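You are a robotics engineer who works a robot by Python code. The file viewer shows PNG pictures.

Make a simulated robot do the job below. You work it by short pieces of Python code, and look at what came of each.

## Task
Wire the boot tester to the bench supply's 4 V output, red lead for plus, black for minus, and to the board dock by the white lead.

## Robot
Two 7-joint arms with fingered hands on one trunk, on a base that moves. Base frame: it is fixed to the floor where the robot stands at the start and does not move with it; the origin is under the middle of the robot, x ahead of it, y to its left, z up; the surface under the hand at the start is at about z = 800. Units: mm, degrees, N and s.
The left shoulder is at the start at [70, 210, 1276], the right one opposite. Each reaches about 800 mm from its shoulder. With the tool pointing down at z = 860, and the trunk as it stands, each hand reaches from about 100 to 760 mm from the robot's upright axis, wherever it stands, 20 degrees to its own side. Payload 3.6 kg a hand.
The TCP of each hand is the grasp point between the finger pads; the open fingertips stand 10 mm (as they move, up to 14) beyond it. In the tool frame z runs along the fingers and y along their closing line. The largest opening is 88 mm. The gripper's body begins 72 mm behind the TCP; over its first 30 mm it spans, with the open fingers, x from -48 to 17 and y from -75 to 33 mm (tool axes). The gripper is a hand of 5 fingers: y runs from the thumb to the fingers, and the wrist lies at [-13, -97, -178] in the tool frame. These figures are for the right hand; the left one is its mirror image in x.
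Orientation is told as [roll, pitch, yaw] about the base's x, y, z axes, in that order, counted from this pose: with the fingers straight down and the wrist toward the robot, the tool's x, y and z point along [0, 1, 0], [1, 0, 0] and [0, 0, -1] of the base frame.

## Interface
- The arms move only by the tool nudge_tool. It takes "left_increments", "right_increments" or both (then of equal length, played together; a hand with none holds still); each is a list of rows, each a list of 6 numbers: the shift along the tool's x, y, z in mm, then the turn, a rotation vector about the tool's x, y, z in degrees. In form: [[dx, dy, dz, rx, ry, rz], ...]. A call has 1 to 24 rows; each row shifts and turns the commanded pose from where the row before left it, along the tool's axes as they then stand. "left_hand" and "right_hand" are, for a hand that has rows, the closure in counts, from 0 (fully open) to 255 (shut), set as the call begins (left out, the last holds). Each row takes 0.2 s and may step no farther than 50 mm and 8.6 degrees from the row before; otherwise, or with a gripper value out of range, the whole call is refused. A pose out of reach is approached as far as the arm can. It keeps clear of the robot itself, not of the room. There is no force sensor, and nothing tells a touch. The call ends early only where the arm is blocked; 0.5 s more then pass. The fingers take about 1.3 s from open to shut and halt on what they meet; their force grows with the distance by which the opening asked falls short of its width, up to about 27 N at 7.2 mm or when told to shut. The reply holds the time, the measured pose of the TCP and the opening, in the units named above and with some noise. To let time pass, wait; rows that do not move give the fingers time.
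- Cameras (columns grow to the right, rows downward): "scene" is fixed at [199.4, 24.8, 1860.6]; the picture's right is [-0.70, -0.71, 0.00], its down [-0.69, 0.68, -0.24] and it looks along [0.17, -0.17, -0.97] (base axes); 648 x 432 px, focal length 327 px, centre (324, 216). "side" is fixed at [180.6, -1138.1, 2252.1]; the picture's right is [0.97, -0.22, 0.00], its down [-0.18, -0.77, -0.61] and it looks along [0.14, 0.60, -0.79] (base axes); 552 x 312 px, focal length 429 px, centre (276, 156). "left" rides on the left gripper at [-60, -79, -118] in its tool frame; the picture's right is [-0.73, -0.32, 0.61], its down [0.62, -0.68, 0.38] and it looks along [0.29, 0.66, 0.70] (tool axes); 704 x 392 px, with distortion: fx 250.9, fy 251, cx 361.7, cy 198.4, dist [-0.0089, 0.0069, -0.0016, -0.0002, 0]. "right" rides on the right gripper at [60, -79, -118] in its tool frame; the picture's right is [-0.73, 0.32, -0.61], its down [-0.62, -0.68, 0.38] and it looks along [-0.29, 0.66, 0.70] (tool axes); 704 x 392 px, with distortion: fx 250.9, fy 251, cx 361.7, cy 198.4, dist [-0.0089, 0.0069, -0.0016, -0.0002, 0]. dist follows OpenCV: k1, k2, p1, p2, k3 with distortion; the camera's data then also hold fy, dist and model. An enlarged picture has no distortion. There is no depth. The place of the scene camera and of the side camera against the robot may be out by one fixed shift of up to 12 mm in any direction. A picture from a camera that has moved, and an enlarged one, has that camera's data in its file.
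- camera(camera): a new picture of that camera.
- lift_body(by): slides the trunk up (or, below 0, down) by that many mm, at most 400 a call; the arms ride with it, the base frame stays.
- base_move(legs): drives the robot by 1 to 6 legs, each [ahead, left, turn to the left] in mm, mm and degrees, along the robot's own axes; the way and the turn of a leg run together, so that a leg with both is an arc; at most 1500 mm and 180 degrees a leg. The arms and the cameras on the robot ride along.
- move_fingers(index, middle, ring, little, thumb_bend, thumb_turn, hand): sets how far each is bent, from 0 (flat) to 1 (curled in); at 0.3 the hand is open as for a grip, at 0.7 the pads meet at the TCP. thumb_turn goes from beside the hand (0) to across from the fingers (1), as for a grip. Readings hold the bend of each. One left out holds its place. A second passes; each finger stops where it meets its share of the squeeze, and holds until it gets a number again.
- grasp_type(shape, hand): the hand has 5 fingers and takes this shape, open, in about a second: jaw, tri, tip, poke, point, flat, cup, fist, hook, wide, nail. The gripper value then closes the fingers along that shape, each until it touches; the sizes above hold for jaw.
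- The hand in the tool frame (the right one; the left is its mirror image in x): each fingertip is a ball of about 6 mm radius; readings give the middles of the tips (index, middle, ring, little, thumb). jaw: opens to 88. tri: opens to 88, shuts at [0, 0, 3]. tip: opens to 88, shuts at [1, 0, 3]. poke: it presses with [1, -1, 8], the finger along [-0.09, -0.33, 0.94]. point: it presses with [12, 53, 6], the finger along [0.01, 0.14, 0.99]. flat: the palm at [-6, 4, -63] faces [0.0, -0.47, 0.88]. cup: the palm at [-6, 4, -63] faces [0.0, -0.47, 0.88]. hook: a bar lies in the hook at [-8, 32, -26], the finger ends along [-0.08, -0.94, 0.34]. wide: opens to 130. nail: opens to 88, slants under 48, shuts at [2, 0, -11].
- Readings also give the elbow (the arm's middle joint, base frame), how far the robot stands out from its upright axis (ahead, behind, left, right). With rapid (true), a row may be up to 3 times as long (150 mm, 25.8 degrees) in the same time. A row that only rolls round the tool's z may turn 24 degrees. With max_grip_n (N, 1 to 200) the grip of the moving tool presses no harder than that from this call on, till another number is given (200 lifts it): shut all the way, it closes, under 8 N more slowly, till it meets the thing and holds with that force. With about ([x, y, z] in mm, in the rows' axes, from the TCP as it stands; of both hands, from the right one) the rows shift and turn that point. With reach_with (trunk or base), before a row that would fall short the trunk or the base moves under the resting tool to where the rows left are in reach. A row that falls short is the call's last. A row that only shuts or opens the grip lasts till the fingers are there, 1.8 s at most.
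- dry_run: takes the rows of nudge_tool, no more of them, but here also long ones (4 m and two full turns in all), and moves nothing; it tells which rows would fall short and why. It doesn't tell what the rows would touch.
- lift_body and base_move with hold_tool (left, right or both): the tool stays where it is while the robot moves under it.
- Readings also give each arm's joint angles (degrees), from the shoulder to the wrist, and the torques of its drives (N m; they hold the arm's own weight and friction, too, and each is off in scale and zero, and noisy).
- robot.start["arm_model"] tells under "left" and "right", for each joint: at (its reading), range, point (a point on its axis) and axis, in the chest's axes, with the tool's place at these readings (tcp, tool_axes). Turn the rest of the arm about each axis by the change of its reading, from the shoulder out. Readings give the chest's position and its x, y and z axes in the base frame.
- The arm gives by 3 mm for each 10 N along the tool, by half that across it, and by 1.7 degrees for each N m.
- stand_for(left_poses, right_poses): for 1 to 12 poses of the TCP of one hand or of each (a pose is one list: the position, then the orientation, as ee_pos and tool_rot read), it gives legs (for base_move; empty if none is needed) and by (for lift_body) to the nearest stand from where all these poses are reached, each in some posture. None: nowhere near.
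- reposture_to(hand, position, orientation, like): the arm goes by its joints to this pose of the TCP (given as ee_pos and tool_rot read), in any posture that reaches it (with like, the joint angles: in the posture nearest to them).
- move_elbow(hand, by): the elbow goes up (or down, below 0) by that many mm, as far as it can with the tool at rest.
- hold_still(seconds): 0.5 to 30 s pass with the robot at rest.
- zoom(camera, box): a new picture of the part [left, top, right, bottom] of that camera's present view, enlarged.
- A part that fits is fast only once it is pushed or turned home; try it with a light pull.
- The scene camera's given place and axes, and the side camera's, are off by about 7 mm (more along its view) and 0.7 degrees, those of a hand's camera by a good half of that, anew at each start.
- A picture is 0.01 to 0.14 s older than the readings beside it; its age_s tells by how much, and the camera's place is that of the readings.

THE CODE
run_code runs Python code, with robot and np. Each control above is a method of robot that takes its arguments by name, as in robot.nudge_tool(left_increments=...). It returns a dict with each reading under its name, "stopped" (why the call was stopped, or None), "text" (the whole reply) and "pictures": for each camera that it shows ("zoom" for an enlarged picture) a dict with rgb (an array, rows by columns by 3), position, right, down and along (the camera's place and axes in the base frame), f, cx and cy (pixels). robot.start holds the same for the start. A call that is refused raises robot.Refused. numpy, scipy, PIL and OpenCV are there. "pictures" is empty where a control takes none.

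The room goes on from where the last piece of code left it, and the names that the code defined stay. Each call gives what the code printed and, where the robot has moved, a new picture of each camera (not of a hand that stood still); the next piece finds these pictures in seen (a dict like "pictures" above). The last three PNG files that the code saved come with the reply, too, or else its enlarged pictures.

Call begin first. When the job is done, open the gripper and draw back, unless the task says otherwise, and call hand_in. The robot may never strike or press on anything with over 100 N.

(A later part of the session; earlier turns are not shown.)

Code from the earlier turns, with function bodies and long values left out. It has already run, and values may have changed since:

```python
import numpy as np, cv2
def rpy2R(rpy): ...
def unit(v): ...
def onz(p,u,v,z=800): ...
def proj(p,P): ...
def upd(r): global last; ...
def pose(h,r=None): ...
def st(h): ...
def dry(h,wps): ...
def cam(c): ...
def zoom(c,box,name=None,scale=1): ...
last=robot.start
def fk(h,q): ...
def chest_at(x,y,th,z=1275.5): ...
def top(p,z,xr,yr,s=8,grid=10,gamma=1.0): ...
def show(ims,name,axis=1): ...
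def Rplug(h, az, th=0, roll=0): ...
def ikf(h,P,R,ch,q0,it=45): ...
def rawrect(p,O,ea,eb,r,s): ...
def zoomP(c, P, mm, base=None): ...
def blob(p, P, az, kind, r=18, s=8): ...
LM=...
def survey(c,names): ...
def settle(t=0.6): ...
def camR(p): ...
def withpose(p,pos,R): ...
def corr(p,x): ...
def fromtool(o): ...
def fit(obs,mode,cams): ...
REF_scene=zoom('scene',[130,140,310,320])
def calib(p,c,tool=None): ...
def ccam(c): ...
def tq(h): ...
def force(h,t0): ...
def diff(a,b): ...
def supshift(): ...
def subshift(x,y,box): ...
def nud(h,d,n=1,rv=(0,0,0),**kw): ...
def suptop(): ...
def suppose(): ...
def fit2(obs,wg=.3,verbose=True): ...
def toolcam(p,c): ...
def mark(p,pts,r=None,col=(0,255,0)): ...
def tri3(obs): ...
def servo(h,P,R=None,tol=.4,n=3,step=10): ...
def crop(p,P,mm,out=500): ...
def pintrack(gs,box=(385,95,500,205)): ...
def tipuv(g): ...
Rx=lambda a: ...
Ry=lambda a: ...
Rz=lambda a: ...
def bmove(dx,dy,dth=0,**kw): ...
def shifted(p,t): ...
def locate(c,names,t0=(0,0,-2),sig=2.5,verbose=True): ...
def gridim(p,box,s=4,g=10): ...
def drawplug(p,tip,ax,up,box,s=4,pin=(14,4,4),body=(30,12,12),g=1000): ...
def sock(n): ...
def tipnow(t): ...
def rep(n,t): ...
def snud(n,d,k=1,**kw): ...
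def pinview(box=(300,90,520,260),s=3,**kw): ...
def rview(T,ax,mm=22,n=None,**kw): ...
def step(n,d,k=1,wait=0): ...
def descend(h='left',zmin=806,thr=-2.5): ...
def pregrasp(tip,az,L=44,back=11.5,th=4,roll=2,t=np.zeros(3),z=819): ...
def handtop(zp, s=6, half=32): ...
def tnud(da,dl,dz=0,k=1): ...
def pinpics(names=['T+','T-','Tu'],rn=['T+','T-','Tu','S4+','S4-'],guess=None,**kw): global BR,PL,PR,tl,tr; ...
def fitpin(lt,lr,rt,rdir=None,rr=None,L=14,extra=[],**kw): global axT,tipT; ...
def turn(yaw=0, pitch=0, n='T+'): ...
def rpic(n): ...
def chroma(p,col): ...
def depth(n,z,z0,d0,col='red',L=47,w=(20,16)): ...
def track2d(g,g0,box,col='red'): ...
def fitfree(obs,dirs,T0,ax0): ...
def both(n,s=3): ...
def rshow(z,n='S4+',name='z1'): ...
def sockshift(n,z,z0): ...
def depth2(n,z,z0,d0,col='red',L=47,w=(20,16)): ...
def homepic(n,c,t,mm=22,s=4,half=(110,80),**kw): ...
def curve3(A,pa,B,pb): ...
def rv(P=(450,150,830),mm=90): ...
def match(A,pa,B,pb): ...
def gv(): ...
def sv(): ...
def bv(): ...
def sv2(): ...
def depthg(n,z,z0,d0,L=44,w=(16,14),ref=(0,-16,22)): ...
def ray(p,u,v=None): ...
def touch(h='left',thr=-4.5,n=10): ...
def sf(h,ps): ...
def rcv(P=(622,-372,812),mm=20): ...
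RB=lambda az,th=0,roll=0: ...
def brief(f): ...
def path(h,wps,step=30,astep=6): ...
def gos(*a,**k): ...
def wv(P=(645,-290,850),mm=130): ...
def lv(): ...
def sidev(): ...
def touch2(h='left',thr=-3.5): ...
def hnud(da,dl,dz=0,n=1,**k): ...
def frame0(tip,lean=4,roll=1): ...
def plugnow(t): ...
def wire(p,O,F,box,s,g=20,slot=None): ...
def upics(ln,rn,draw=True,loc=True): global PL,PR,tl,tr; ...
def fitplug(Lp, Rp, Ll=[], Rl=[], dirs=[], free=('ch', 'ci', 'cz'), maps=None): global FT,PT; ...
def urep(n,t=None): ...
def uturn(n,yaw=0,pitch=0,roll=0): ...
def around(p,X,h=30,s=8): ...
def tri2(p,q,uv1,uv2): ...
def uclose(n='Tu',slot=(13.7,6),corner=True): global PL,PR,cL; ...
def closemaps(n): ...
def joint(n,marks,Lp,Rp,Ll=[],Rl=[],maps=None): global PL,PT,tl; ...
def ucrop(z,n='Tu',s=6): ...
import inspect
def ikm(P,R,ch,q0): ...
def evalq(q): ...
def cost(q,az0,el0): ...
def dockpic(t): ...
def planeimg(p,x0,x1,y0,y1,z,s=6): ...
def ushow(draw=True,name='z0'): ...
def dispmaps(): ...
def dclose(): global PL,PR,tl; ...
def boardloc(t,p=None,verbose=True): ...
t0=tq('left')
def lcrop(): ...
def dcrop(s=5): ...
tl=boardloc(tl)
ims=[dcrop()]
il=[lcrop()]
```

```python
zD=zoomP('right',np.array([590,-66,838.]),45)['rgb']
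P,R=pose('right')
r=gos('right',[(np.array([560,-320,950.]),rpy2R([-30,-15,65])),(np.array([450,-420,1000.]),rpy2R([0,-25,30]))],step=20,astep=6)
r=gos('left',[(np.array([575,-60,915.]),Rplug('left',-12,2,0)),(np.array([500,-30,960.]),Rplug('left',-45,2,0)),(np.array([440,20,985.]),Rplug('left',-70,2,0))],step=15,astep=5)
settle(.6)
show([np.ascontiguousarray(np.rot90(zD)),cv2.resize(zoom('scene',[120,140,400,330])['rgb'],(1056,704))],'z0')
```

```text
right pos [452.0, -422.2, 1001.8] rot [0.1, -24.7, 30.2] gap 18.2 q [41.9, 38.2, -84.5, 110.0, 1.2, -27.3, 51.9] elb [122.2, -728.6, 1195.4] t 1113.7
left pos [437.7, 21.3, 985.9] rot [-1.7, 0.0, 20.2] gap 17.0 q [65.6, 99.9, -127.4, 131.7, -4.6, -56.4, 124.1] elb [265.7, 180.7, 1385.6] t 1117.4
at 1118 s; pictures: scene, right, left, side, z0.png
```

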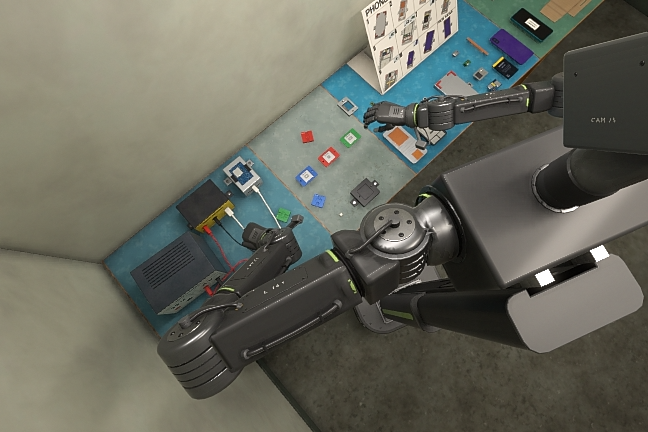

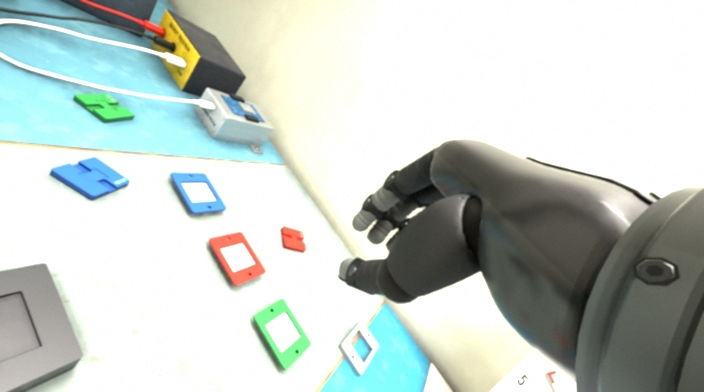

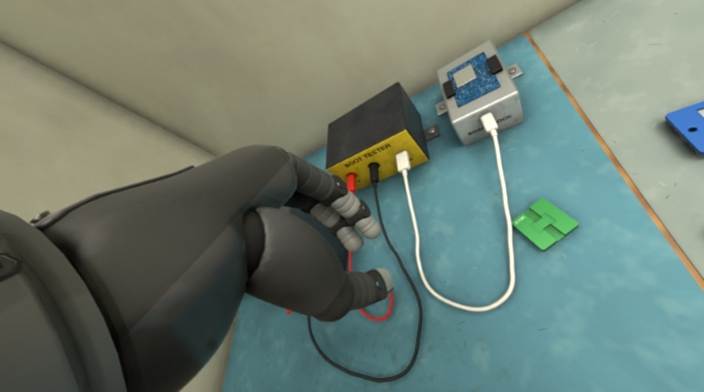

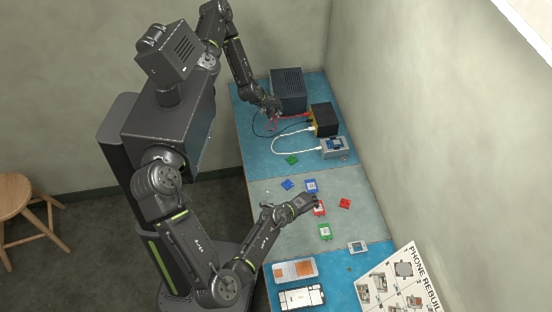

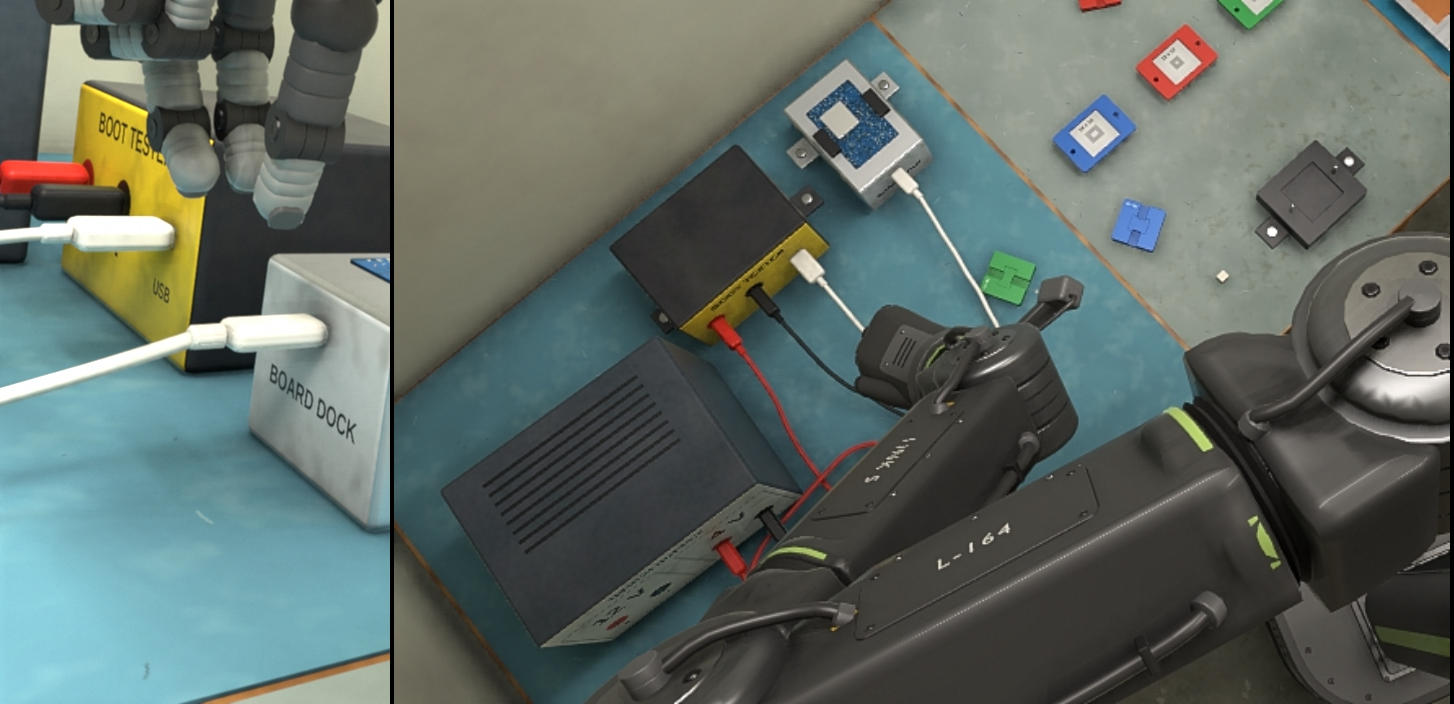

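```python
r=upd(robot.move_elbow(hand='left',by=-250));st('left')
zs=[zoomP('left',np.array([625,95,842.]),45)['rgb'],zoomP('left',np.array([620,-66,842.]),25)['rgb']]
tgt=[(np.array([390,110,985.]),rpy2R([0,-10,25])),(np.array([345,190,965.]),rpy2R([0,-15,30]))]
dry('left',tgt)
r=gos('left',tgt,step=15,astep=5);settle(.6)
zs.append(zoomP('left',np.array([478,280,860.]),110)['rgb']);zs.append(zoomP('left',np.array([470,232,842.]),35)['rgb'])
show([np.hstack(zs[:2]),np.hstack(zs[2:])],'z0',0)
```

```text
left pos [437.3, 21.1, 985.3] rot [-1.7, 0.0, 20.3] gap 17.0 q [84.9, 104.5, -143.0, 131.9, -2.5, -56.0, 116.3] elb [234.4, 186.6, 1366.0] t 1119.2
every row is in reach
left fingertips at the last pose, as now bent (base frame): [[364.0, 191.0, 964.0], [357.0, 203.0, 964.0], [321.0, 199.0, 1007.0], [315.0, 206.0, 1012.0], [335.0, 182.0, 956.0]]
left pos [348.0, 190.4, 963.5] rot [-0.2, -15.1, 29.6] gap 17.0 q [42.4, 98.6, -139.0, 113.8, -41.9, -69.1, 171.8] elb [264.0, 181.3, 1397.0] t 1122.7
at 1123 s; pictures: scene, left, side, z0.png
```

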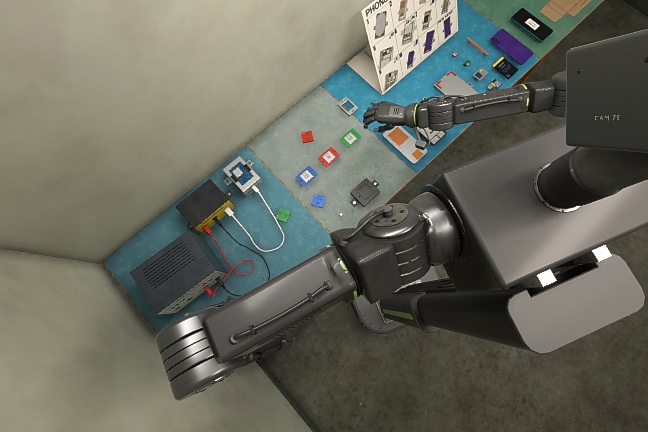

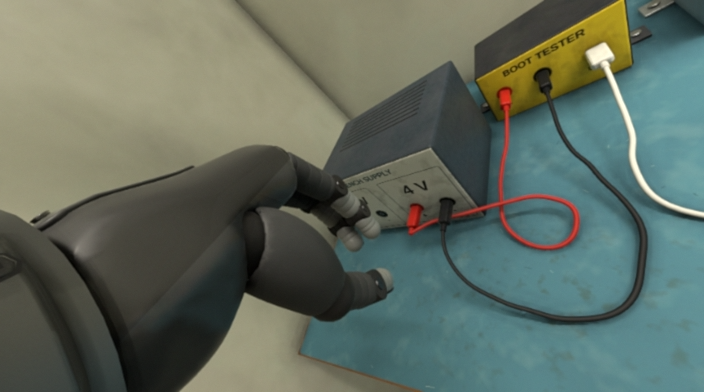

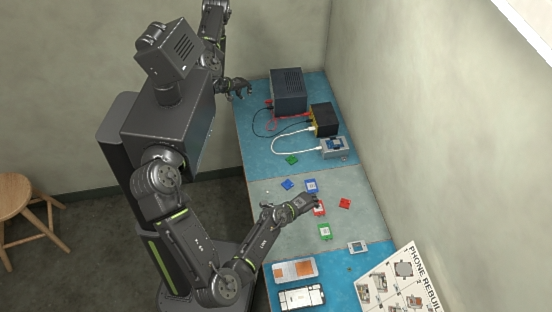

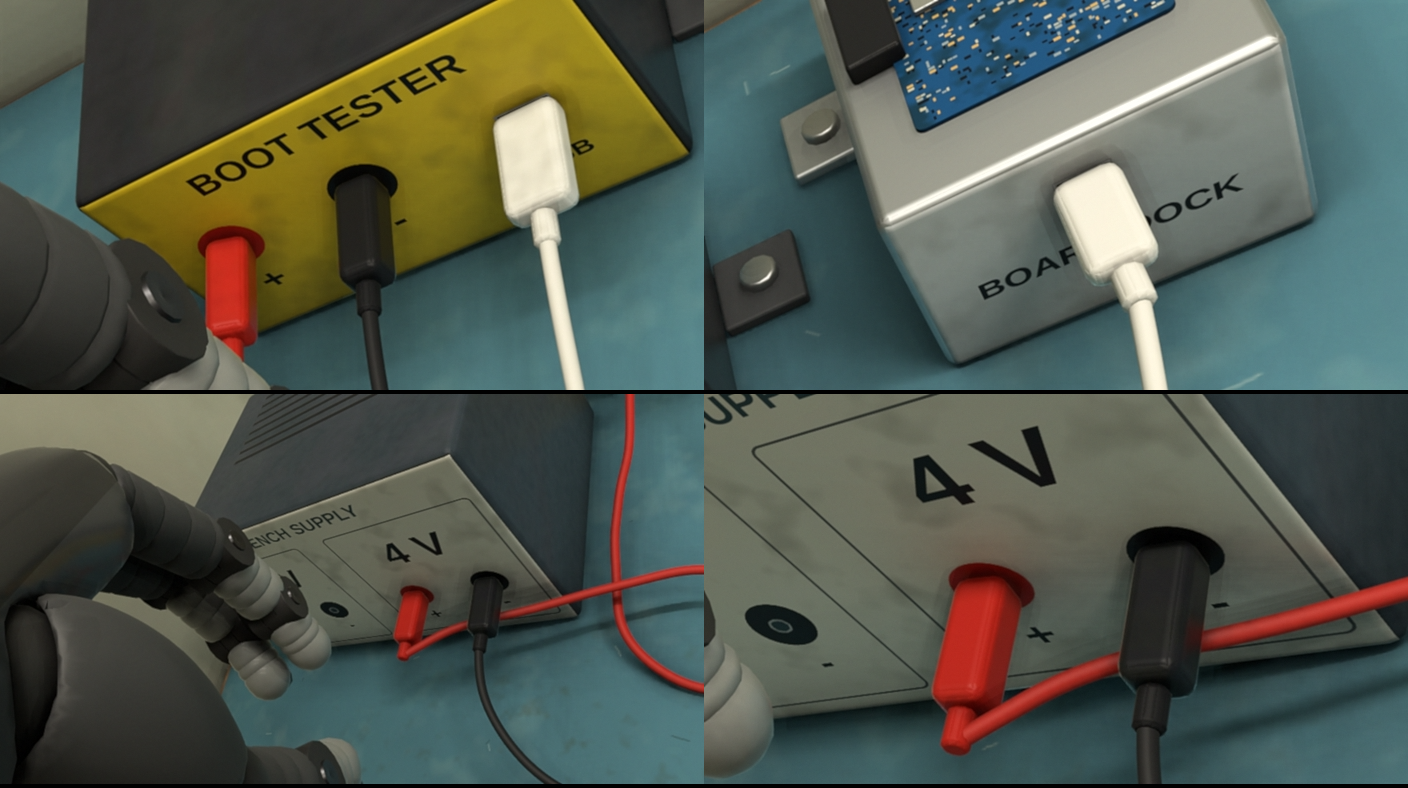

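```python
a=zoomP('scene',np.array([460,200,825.]),90)['rgb'];b=zoomP('side',np.array([460,200,825.]),90)['rgb'];c=zoomP('left',np.array([455,215,828.]),70)['rgb']
h=430;rs=lambda im:cv2.resize(im,(int(im.shape[1]*h/im.shape[0]),h))
show([rs(a),rs(b)],'z0');show([c],'z1')
try: print(suppose())
except Exception as e: print('suppose',e)
```

```text
[ 0.95  6.5   7.   42.  ]
at 1123 s; pictures: z0.png, z1.png
```

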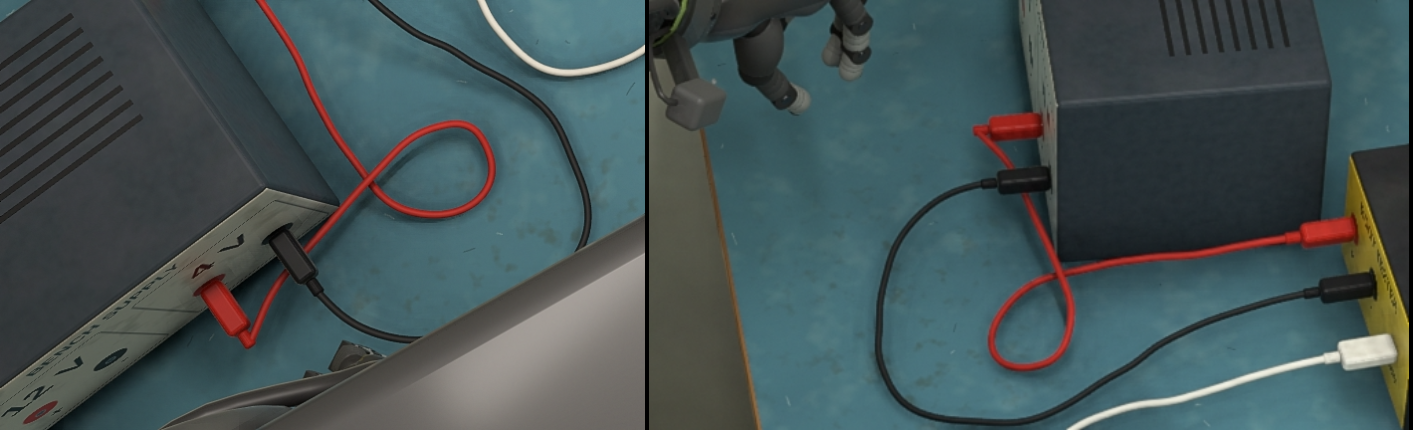

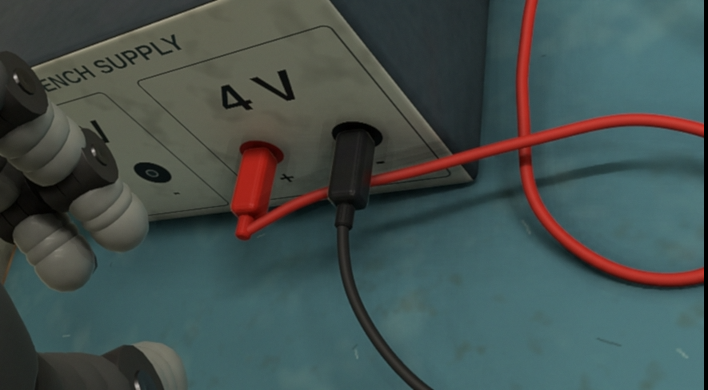

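```python
sp=cam('side');print('stool',onz(sp,(33,190),450),onz(sp,(62,245),0))
tl_=[(np.array([340,120,1030.]),rpy2R([0,-10,15])),(np.array([330,20,1090.]),rpy2R([0,-10,-5]))]
tr_=[(np.array([360,-470,1080.]),rpy2R([0,-15,10]))]
dry('left',tl_);dry('right',tr_)
r=gos('left',tl_,step=20,astep=5,grip=0)
r=gos('right',tr_,step=20,astep=5,grip=0)
settle(1.5);print(last['left_finger_gap'],last['right_finger_gap'],last['stands out'])
```

```text
Traceback (most recent call last):
  File "code250", line 1, in <module>
    sp=cam('side');print('stool',onz(sp,(33,190),450),onz(sp,(62,245),0))
                                 ~~~^^^^^^^^^^^^^^^^^
  File "code160", line 4, in ray
    x=(u-p['cx'])/p['f'];y=(v-p['cy'])/p.get('fy',p['f'])
       ~^~~~~~~~
TypeError: unsupported operand type(s) for -: 'tuple' and 'float'
at 1123 s; pictures: none, as the robot has not moved
```

```python
tl_=[(np.array([340,120,1030.]),rpy2R([0,-10,15])),(np.array([330,20,1090.]),rpy2R([0,-10,-5]))]
tr_=[(np.array([360,-470,1080.]),rpy2R([0,-15,10]))]
dry('left',tl_);dry('right',tr_)
r=gos('left',tl_,step=20,astep=5,grip=0)
r=gos('right',tr_,step=20,astep=5,grip=0)
settle(1.5);print(last['left_finger_gap'],last['right_finger_gap'],last['stands out'])
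```

```text
left hand would fall short: row 2 (row 2: joint 4 at its end (1 is at the shoulder); short by 41.0 mm and 7.0 degrees; no clear posture reaches the last pose from here; it does with the base 100.0 mm ahead and 0.0 to the left; it does with the tool turned by [-1.0, -15.0, 0.0] degrees about the base axes; with reach_with the robot looks for a place from which the rows are in reach)
left fingertips at the last pose, as now bent (base frame): [[344.0, 11.0, 1090.0], [345.0, 25.0, 1090.0], [317.0, 41.0, 1135.0], [317.0, 50.0, 1140.0], [314.0, 20.0, 1084.0]]
every row is in reach
right fingertips at the last pose, as now bent (base frame): [[373.0, -461.0, 1081.0], [375.0, -475.0, 1081.0], [378.0, -489.0, 1084.0], [379.0, -502.0, 1094.0], [344.0, -472.0, 1072.0]]
DRY: left hand would fall short: row 10, 11 (row 10: joint 4 at its end (1 is at the shoulder); short by 20.0 mm and 3.0 degrees; no clear posture reaches the last pose from here; it does with the base 100.0 mm ahead and 0.0 to the left; it does with the tool turned by [-1.0, -15.0, 0.0] degrees about the base axes; with reach_with the robot looks for a place from which the rows are in reach)
Traceback (most recent call last):
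  File "code251", line 4, in <module>
    r=gos('left',tl_,step=20,astep=5,grip=0)
  File "code188", line 10, in gos
    if r is None: raise RuntimeError('not reachable; nothing moved')
                  ^^^^^^^^^^^^^^^^^^^^^^^^^^^^^^^^^^^^^^^^^^^^^^^^^^
RuntimeError: not reachable; nothing moved
at 1123 s; pictures: scene, side
```

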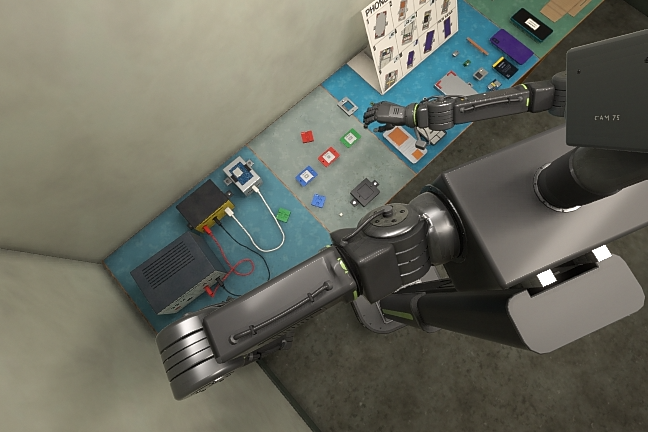

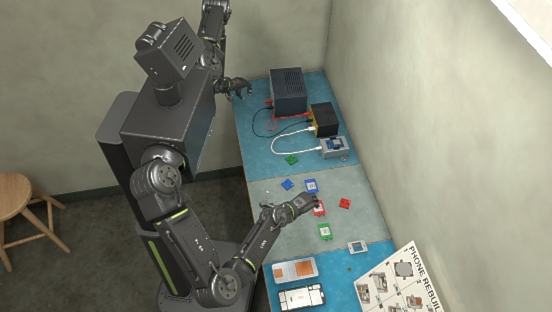

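```python
r=gos('left',[(np.array([325,140,1020.]),rpy2R([0,-15,5]))],step=20,astep=5,grip=0)
r=gos('right',tr_,step=20,astep=5,grip=0)
settle(2);print(last['left_finger_gap'],last['right_finger_gap'],last['stands out'])
S0=robot.start['pictures'];n1=cam('scene')['rgb'];n2=cam('side')['rgb']
up=lambda im,b,s:cv2.resize(im[b[1]:b[3],b[0]:b[2]],None,fx=s,fy=s,interpolation=cv2.INTER_CUBIC)
show([up(S0['scene']['rgb'],(100,0,600,340),1.8),up(n1,(100,0,600,340),1.8)],'z0')
show([up(S0['side']['rgb'],(215,50,470,312),3),up(n2,(215,50,470,312),3)],'z1')
```

```text
left pos [325.1, 139.2, 1021.2] rot [0.0, -15.0, 5.2] gap 86.6 q [34.3, 110.0, -134.7, 122.2, -70.1, -64.5, 165.2] elb [231.9, 180.6, 1455.7] t 1124.8
right pos [358.0, -469.2, 1080.6] rot [0.3, -15.1, 9.7] gap 80.1 q [37.2, 49.7, -77.9, 141.3, 2.7, -66.2, 60.8] elb [72.8, -758.1, 1214.7] t 1126.9
86.6 80.1 [429.0, 267.0, 572.0, 491.0]
at 1129 s; pictures: scene, right, left, side, z0.png, z1.png
```

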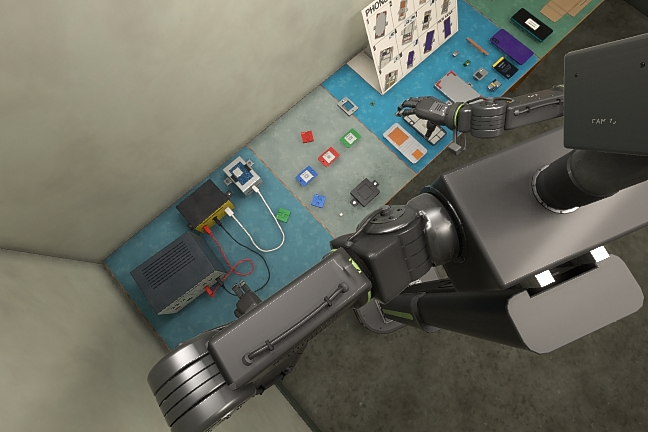

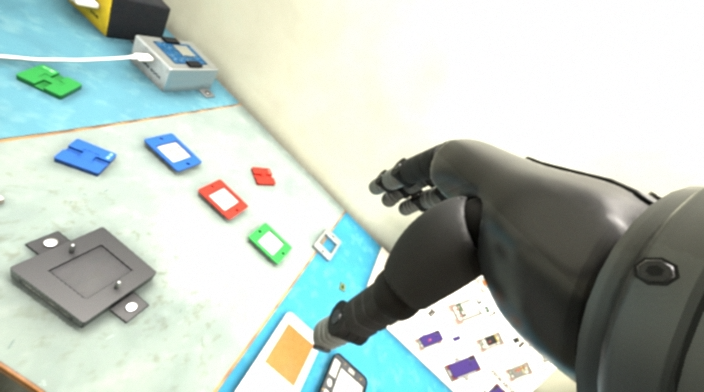

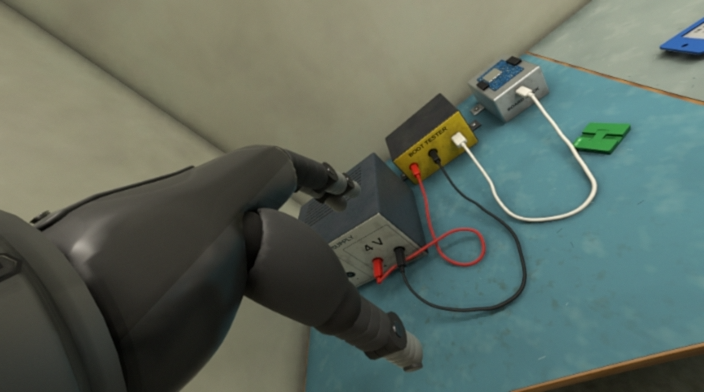

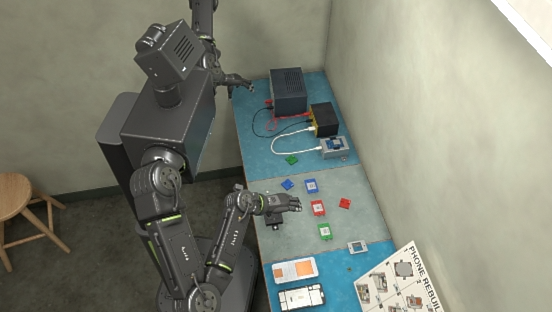

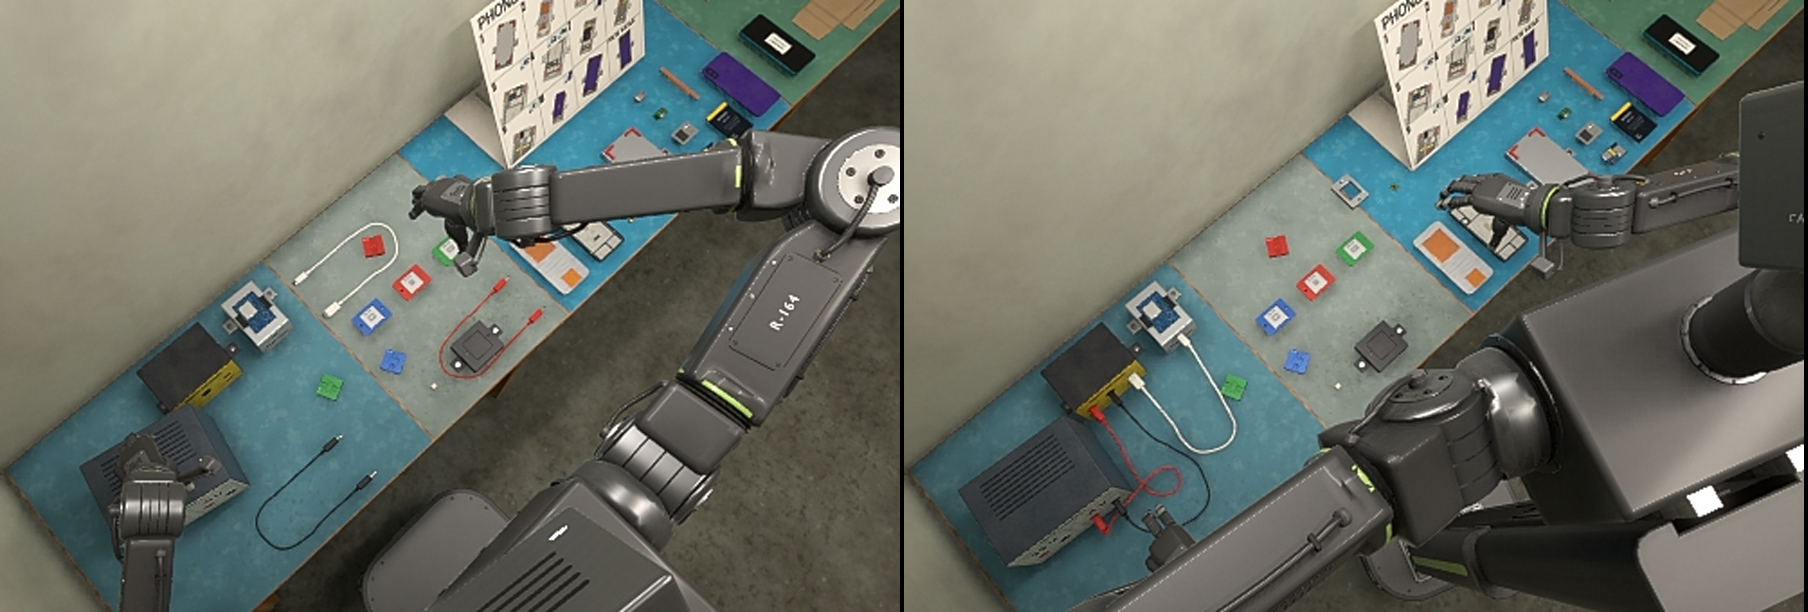

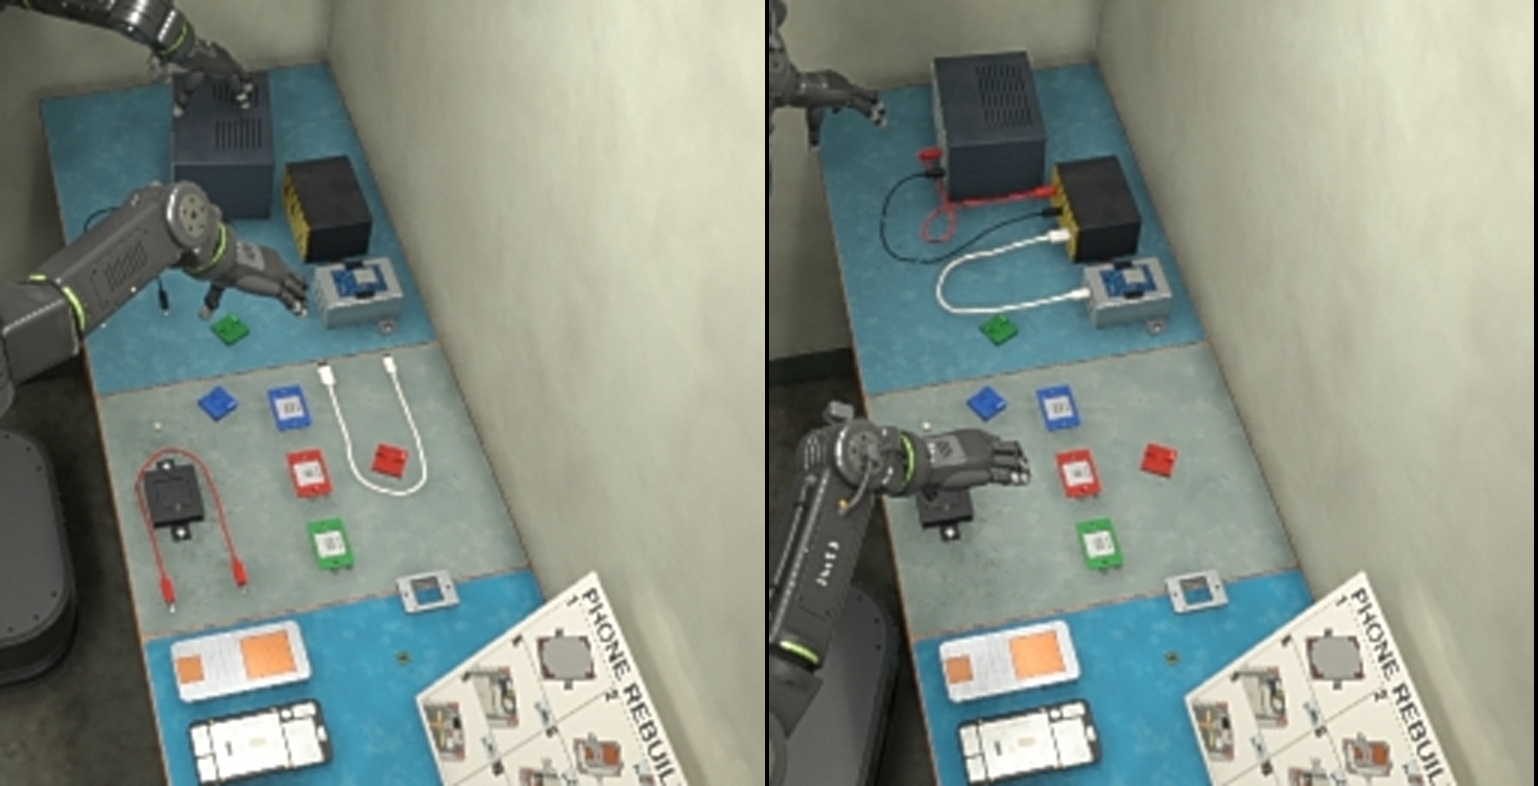

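```python
def gcrop(im,b,s):
    o=np.ascontiguousarray(up(im,b,s))
    for u in range(b[0],b[2],10): cv2.putText(o,str(u),(int((u-b[0]+.5)*s),12),0,.35,(255,0,255));cv2.line(o,(int((u-b[0]+.5)*s),0),(int((u-b[0]+.5)*s),6),(255,0,255))
    return o
b=(120,210,250,330);g=lambda im:np.clip(im.astype('f4')*1.7,0,255).astype('u1')
show([gcrop(g(S0['scene']['rgb']),b,6),gcrop(g(REF_scene['rgb'] if isinstance(REF_scene,dict) and REF_scene['rgb'].shape==n1.shape else n1),b,6)[:, :0],gcrop(g(n1),b,6)],'z0')
b2=(260,60,320,130)
show([gcrop(g(S0['side']['rgb']),b2,10),gcrop(g(n2),b2,10)],'z1')
```

```text
(p, u, v, z=800)
at 1129 s; pictures: z0.png, z1.png
```

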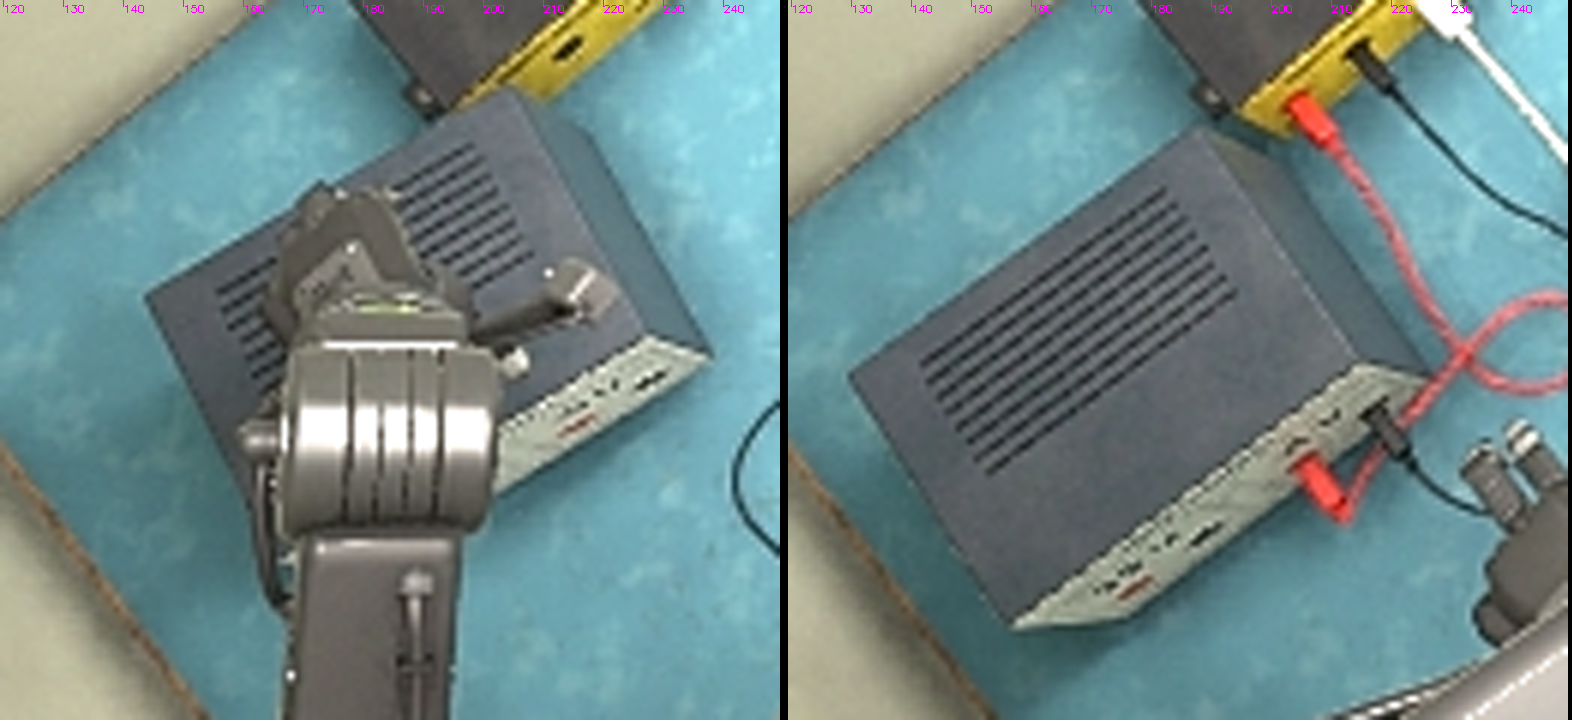

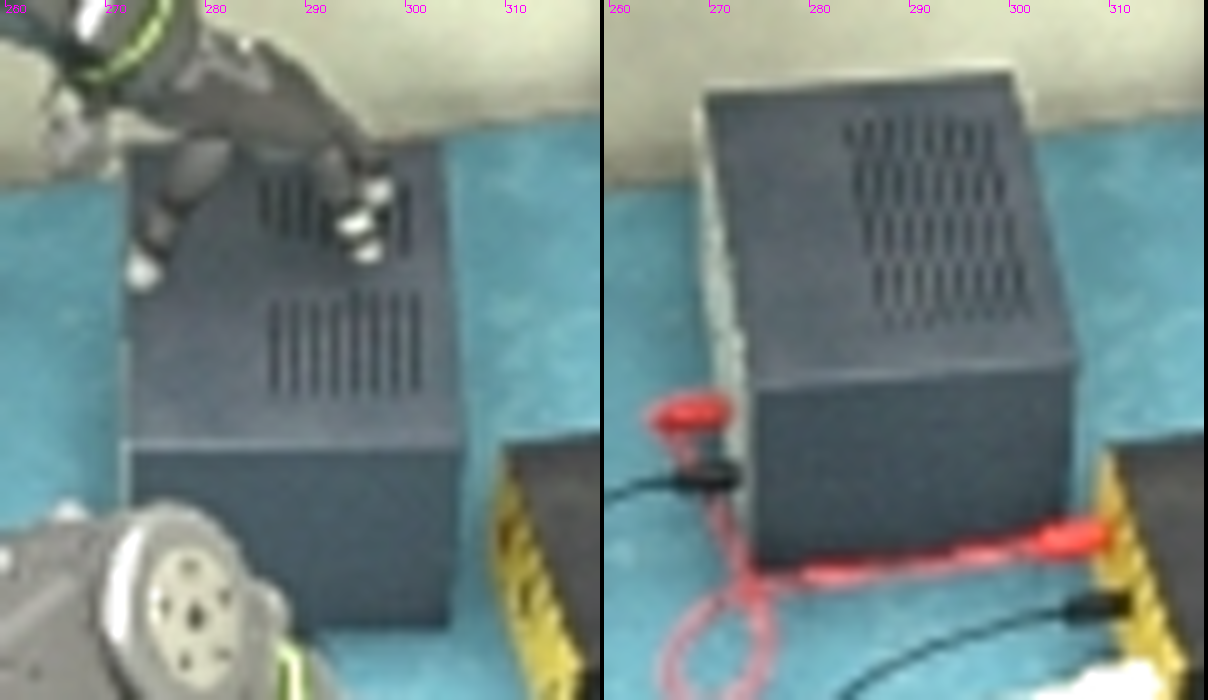

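```python
sc=S0['scene'];sd=S0['side']
m1=lambda x,y,o:((x-o+.5)/6-.5+120,(y+.5)/6-.5+210);m2=lambda x,y,o:((x-o+.5)/10-.5+260,(y+.5)/10-.5+60)
ZT_=915
for nm,p,m,o,A,B in [('scene',sc,m1,788,[(145,298),(510,84),(648,336)],[(848,376),(1205,124),(1360,364)]),('side',sd,m2,604,[(440,140),(463,443),(128,445)],[(1012,72),(1079,360),(753,386)])]:
    a=np.array([onz(p,*m(x,y,0),ZT_) for x,y in A])[:,:2];b=np.array([onz(p,*m(x,y,o),ZT_) for x,y in B])[:,:2]
    ca,cb=(a[0]+a[2])/2,(b[0]+b[2])/2
    an=lambda v:np.degrees(np.arctan2(v[1],v[0]))
    print(nm,'corner shifts',(b-a).round(1).tolist(),'centre',(cb-ca).round(1),'|%.1f|'%np.linalg.norm(cb-ca),'turn %.1f'%(an(b[0]-b[2])-an(a[0]-a[2])))
```

```text
scene corner shifts [[-1.4, 51.4], [16.5, 45.4], [15.4, 34.5]] centre [ 7.  42.9] |43.5| turn 5.6
side corner shifts [[-2.2, 49.7], [18.8, 48.7], [17.0, 33.6]] centre [ 7.4 41.6] |42.3| turn 5.8
at 1129 s; pictures: none, as the robot has not moved
```

```python
cn=np.array([onz(sc,*m1(x,y,788),ZT_) for x,y in [(848,376),(1205,124),(1360,364),(1012,630)]]);print('top corners (scene)',cn.round(0))
print('tester + in scene frame',onz(sc,*m1(1295,103,788),842).round(0),'S4- ',onz(sc,*m1(1372,412,788),842).round(0), 'LM',np.round(LM['T+'][0]),np.round(LM['S4-'][0]))
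for x,y in [(1340,150),(1390,225),(1420,300),(1460,355)]: print('red cord',onz(sc,*m1(x,y,788),815).round(0))
print('bottom front-south',onz(sc,*m1(1432,378,788),800).round(0))
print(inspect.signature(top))
for (x,y,th,z) in [(10,-100,-22,1384),(10,-100,-22,1320),(10,-60,-22,1320)]:
  for yaw in (10,25):
    q,e,m=ikm(np.array([575,405,890.]),rpy2R([0,-10,yaw]),chest_at(x,y,th,z),np.array([40,30,-40,80,10,-50,30.]));c,C=chest_at(x,y,th,z);pts=fk('left',q)[2]@C.T+c
    print((x,y,th,z),yaw,q.round(0),'err %.2f margin %.1f'%(e,m),'elbow',pts[3].round(0),'wrist',pts[5].round(0),pts[6].round(0))
```

```text
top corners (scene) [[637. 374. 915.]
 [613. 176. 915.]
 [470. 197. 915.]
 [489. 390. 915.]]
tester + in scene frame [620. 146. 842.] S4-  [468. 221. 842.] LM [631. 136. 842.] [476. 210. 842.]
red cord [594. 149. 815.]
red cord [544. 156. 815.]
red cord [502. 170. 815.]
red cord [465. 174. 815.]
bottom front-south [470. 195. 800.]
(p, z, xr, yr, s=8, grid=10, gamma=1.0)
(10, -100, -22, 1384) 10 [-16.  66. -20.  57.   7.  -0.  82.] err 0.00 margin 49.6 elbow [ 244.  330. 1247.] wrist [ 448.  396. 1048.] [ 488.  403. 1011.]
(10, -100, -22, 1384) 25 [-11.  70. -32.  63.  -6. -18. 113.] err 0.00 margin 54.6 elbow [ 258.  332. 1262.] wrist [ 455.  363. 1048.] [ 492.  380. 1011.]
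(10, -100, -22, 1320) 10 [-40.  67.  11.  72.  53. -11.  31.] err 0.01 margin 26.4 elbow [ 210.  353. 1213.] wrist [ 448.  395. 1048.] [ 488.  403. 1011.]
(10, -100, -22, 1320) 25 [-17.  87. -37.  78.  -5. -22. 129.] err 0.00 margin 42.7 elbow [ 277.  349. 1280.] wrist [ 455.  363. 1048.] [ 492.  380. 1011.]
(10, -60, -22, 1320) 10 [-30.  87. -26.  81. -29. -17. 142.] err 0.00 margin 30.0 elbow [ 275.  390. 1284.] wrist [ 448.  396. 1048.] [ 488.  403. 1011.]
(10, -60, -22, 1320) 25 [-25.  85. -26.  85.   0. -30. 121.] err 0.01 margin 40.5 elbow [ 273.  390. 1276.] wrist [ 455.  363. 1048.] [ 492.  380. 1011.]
at 1129 s; pictures: none, as the robot has not moved
```

```python
r=bmove(-28,186);print(r['stopped']);st('left');st('right')
tg=[(np.array([420,330,1030.]),rpy2R([0,-15,10])),(np.array([560,370,1000.]),rpy2R([0,-10,20]))]
dry('left',tg)
r=gos('left',tg,step=20,astep=4,grip=255)
settle(.8);print(last['left_shape'],np.array(last['left_fingertips']))
```

```text
base [9.8, -99.0, -22.2]
None
left pos [297.0, 323.4, 1021.9] rot [0.0, -15.0, 5.3] gap 86.6 q [33.5, 112.0, -133.5, 123.5, -70.9, -63.5, 165.2] elb [197.9, 367.7, 1452.9] t 1133.3
right pos [330.0, -285.3, 1080.2] rot [0.2, -15.1, 9.8] gap 80.1 q [37.2, 49.6, -77.8, 141.2, 2.6, -66.3, 60.8] elb [41.6, -573.5, 1214.9] t 1133.3
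every row is in reach
left fingertips at the last pose, as now bent (base frame): [[608.0, 380.0, 1006.0], [603.0, 394.0, 1004.0], [538.0, 385.0, 1044.0], [534.0, 394.0, 1049.0], [513.0, 354.0, 989.0]]
left pos [561.0, 369.5, 1000.1] rot [-0.1, -10.0, 19.8] gap 0.0 q [33.5, 97.2, -88.5, 93.4, -7.6, -25.5, 130.2] elb [262.4, 355.7, 1395.8] t 1136.9
tri [[ -6.5  -1.8   1.8]
 [  8.   -7.1  -2.9]
 [ 20.9  -5.4 -51.7]
 [ 29.7  -5.7 -57.3]
 [ -0.6   5.8  -2.1]]
at 1138 s; pictures: scene, right, left, side
```

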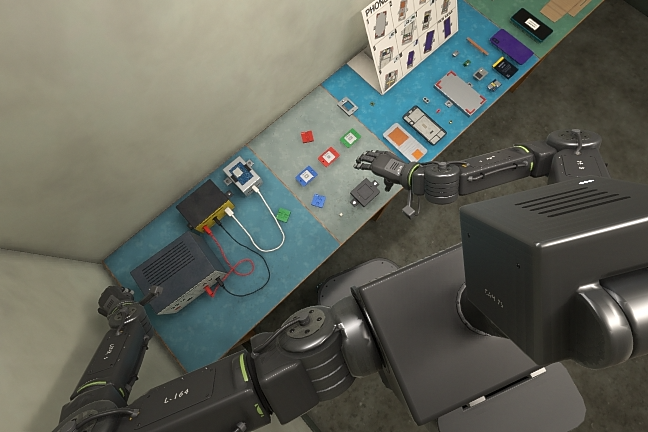

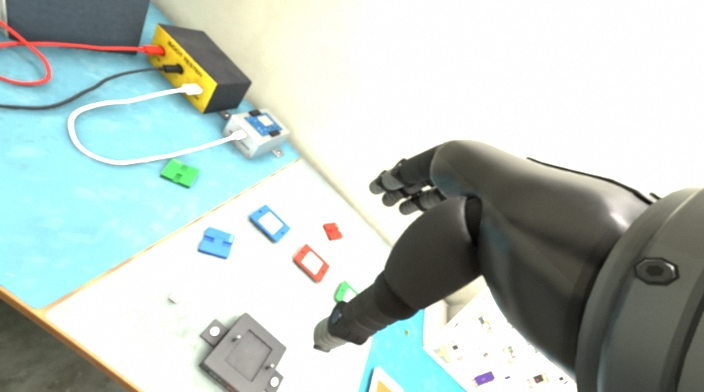

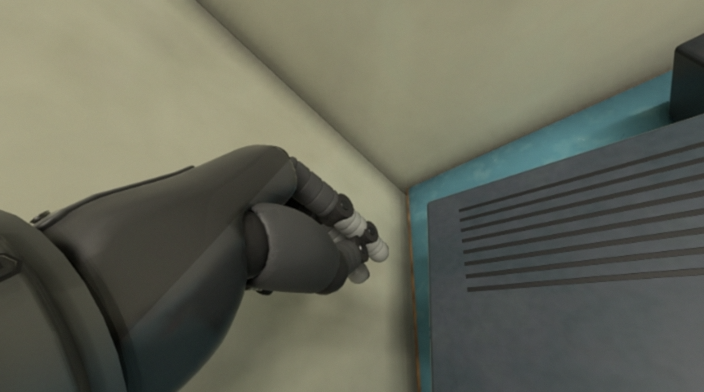

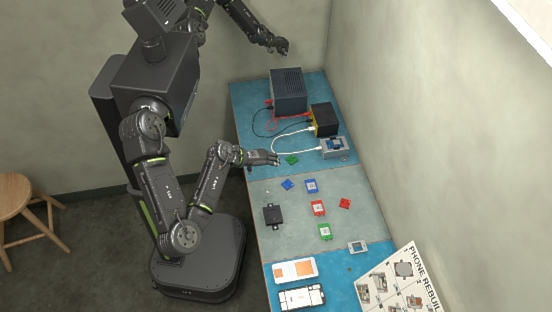

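```python
r=upd(robot.grasp_type(shape='jaw',hand='left'))
nud('left',[0,0,.2],6,grip=240);settle(.8);print(np.array(last['left_fingertips']))
z=calib(zoom('left',[330,150,630,318]),'left');ZS=z
im=wire(z,None,None,(0,0,704,390),2,40)
for X in [(646,364,915),(498,380,915),(572,372,915),(790,505,800),(700,505,800),(600,505,800)]:
    q=proj(z,np.array(X,float));cv2.drawMarker(im,(int(q[0]*2),int(q[1]*2)),(0,255,0),cv2.MARKER_CROSS,14)
show([im],'z0');SUP0=suppose();print(SUP0)
```

```text
[[ -4.8   9.1   3.7]
 [  9.8   9.6   3.6]
 [ 22.9   8.6  -0.2]
 [ 35.3  10.8 -10.3]
 [  0.1 -10.7   3.2]]
[ 0.94  6.    6.5  42.5 ]
at 1145 s; pictures: scene, left, side, z0.png
```

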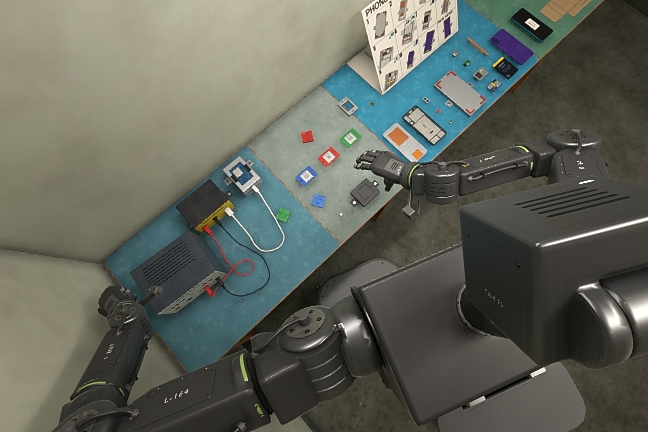

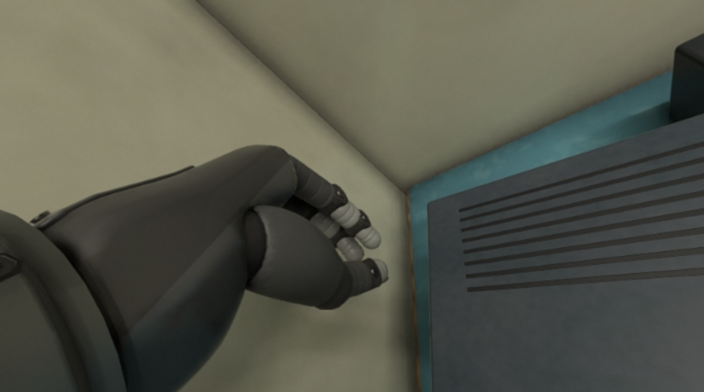

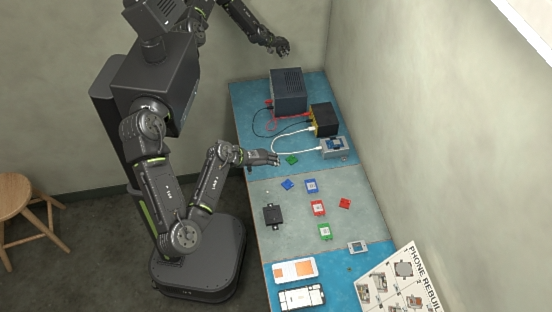

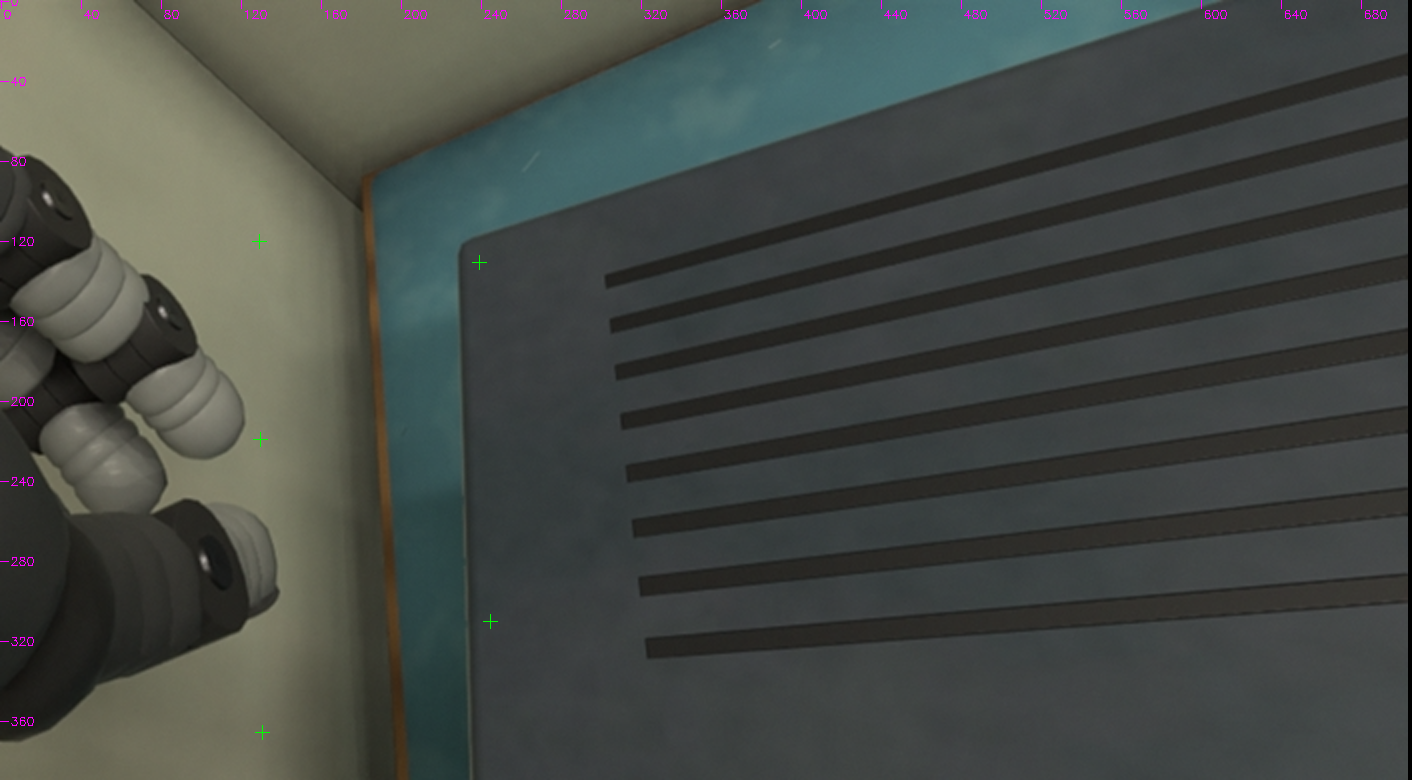

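```python
def vline(p,a,b):
    n=np.cross(ray(p,a),ray(p,b));n[2]=0;n=unit(n);return n[:2],n[:2]@p['position'][:2]
L=[vline(ZS,(67.5,0),(181,104)),vline(sc,(0,248.5),(103,262))]
print('room corner',np.linalg.solve([l[0] for l in L],[l[1] for l in L]))
zb=calib(zoom('left',[330,150,630,318]),'left')
for zt in (905,910,915,920): print(zt,onz(ZS,230,122,zt).round(1),onz(ZS,234,310,zt).round(1))
print('table edge',onz(ZS,181,88,800).round(0),onz(ZS,196,380,800).round(0))
P,R=pose('left');A=onz(ZS,230,122,912)
r=gos('left',[(np.array([585,394,960.]),rpy2R([0,-10,20]))],step=10);settle(.6)
Z2=calib(zoom('left',[330,150,630,318]),'left');im=wire(Z2,None,None,(0,0,704,390),2,40)
for zt in (905,915,925):
    q=proj(Z2,onz(ZS,230,122,zt));cv2.drawMarker(im,(int(q[0]*2),int(q[1]*2)),(0,255,0),cv2.MARKER_CROSS,14);print(zt,q*2)
show([im],'z0')
```

```text
room corner [643.89 373.62]
905 [660.9 372.1 905. ] [577.2 381.1 905. ]
910 [656.7 369.8 910. ] [575.2 378.6 910. ]
915 [652.5 367.6 915. ] [573.1 376.1 915. ]
920 [648.4 365.3 920. ] [571.1 373.7 920. ]
table edge [799. 455. 800.] [587. 461. 800.]
left pos [582.0, 395.3, 957.9] rot [-0.1, -9.8, 20.2] gap 3.9 q [32.7, 88.5, -89.9, 78.2, -15.1, -19.7, 138.8] elb [288.0, 345.4, 1356.1] t 1148.7
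905 [488.62 166.57]
915 [490.18 161.86]
925 [491.97 156.46]
at 1149 s; pictures: scene, left, side, z0.png
```

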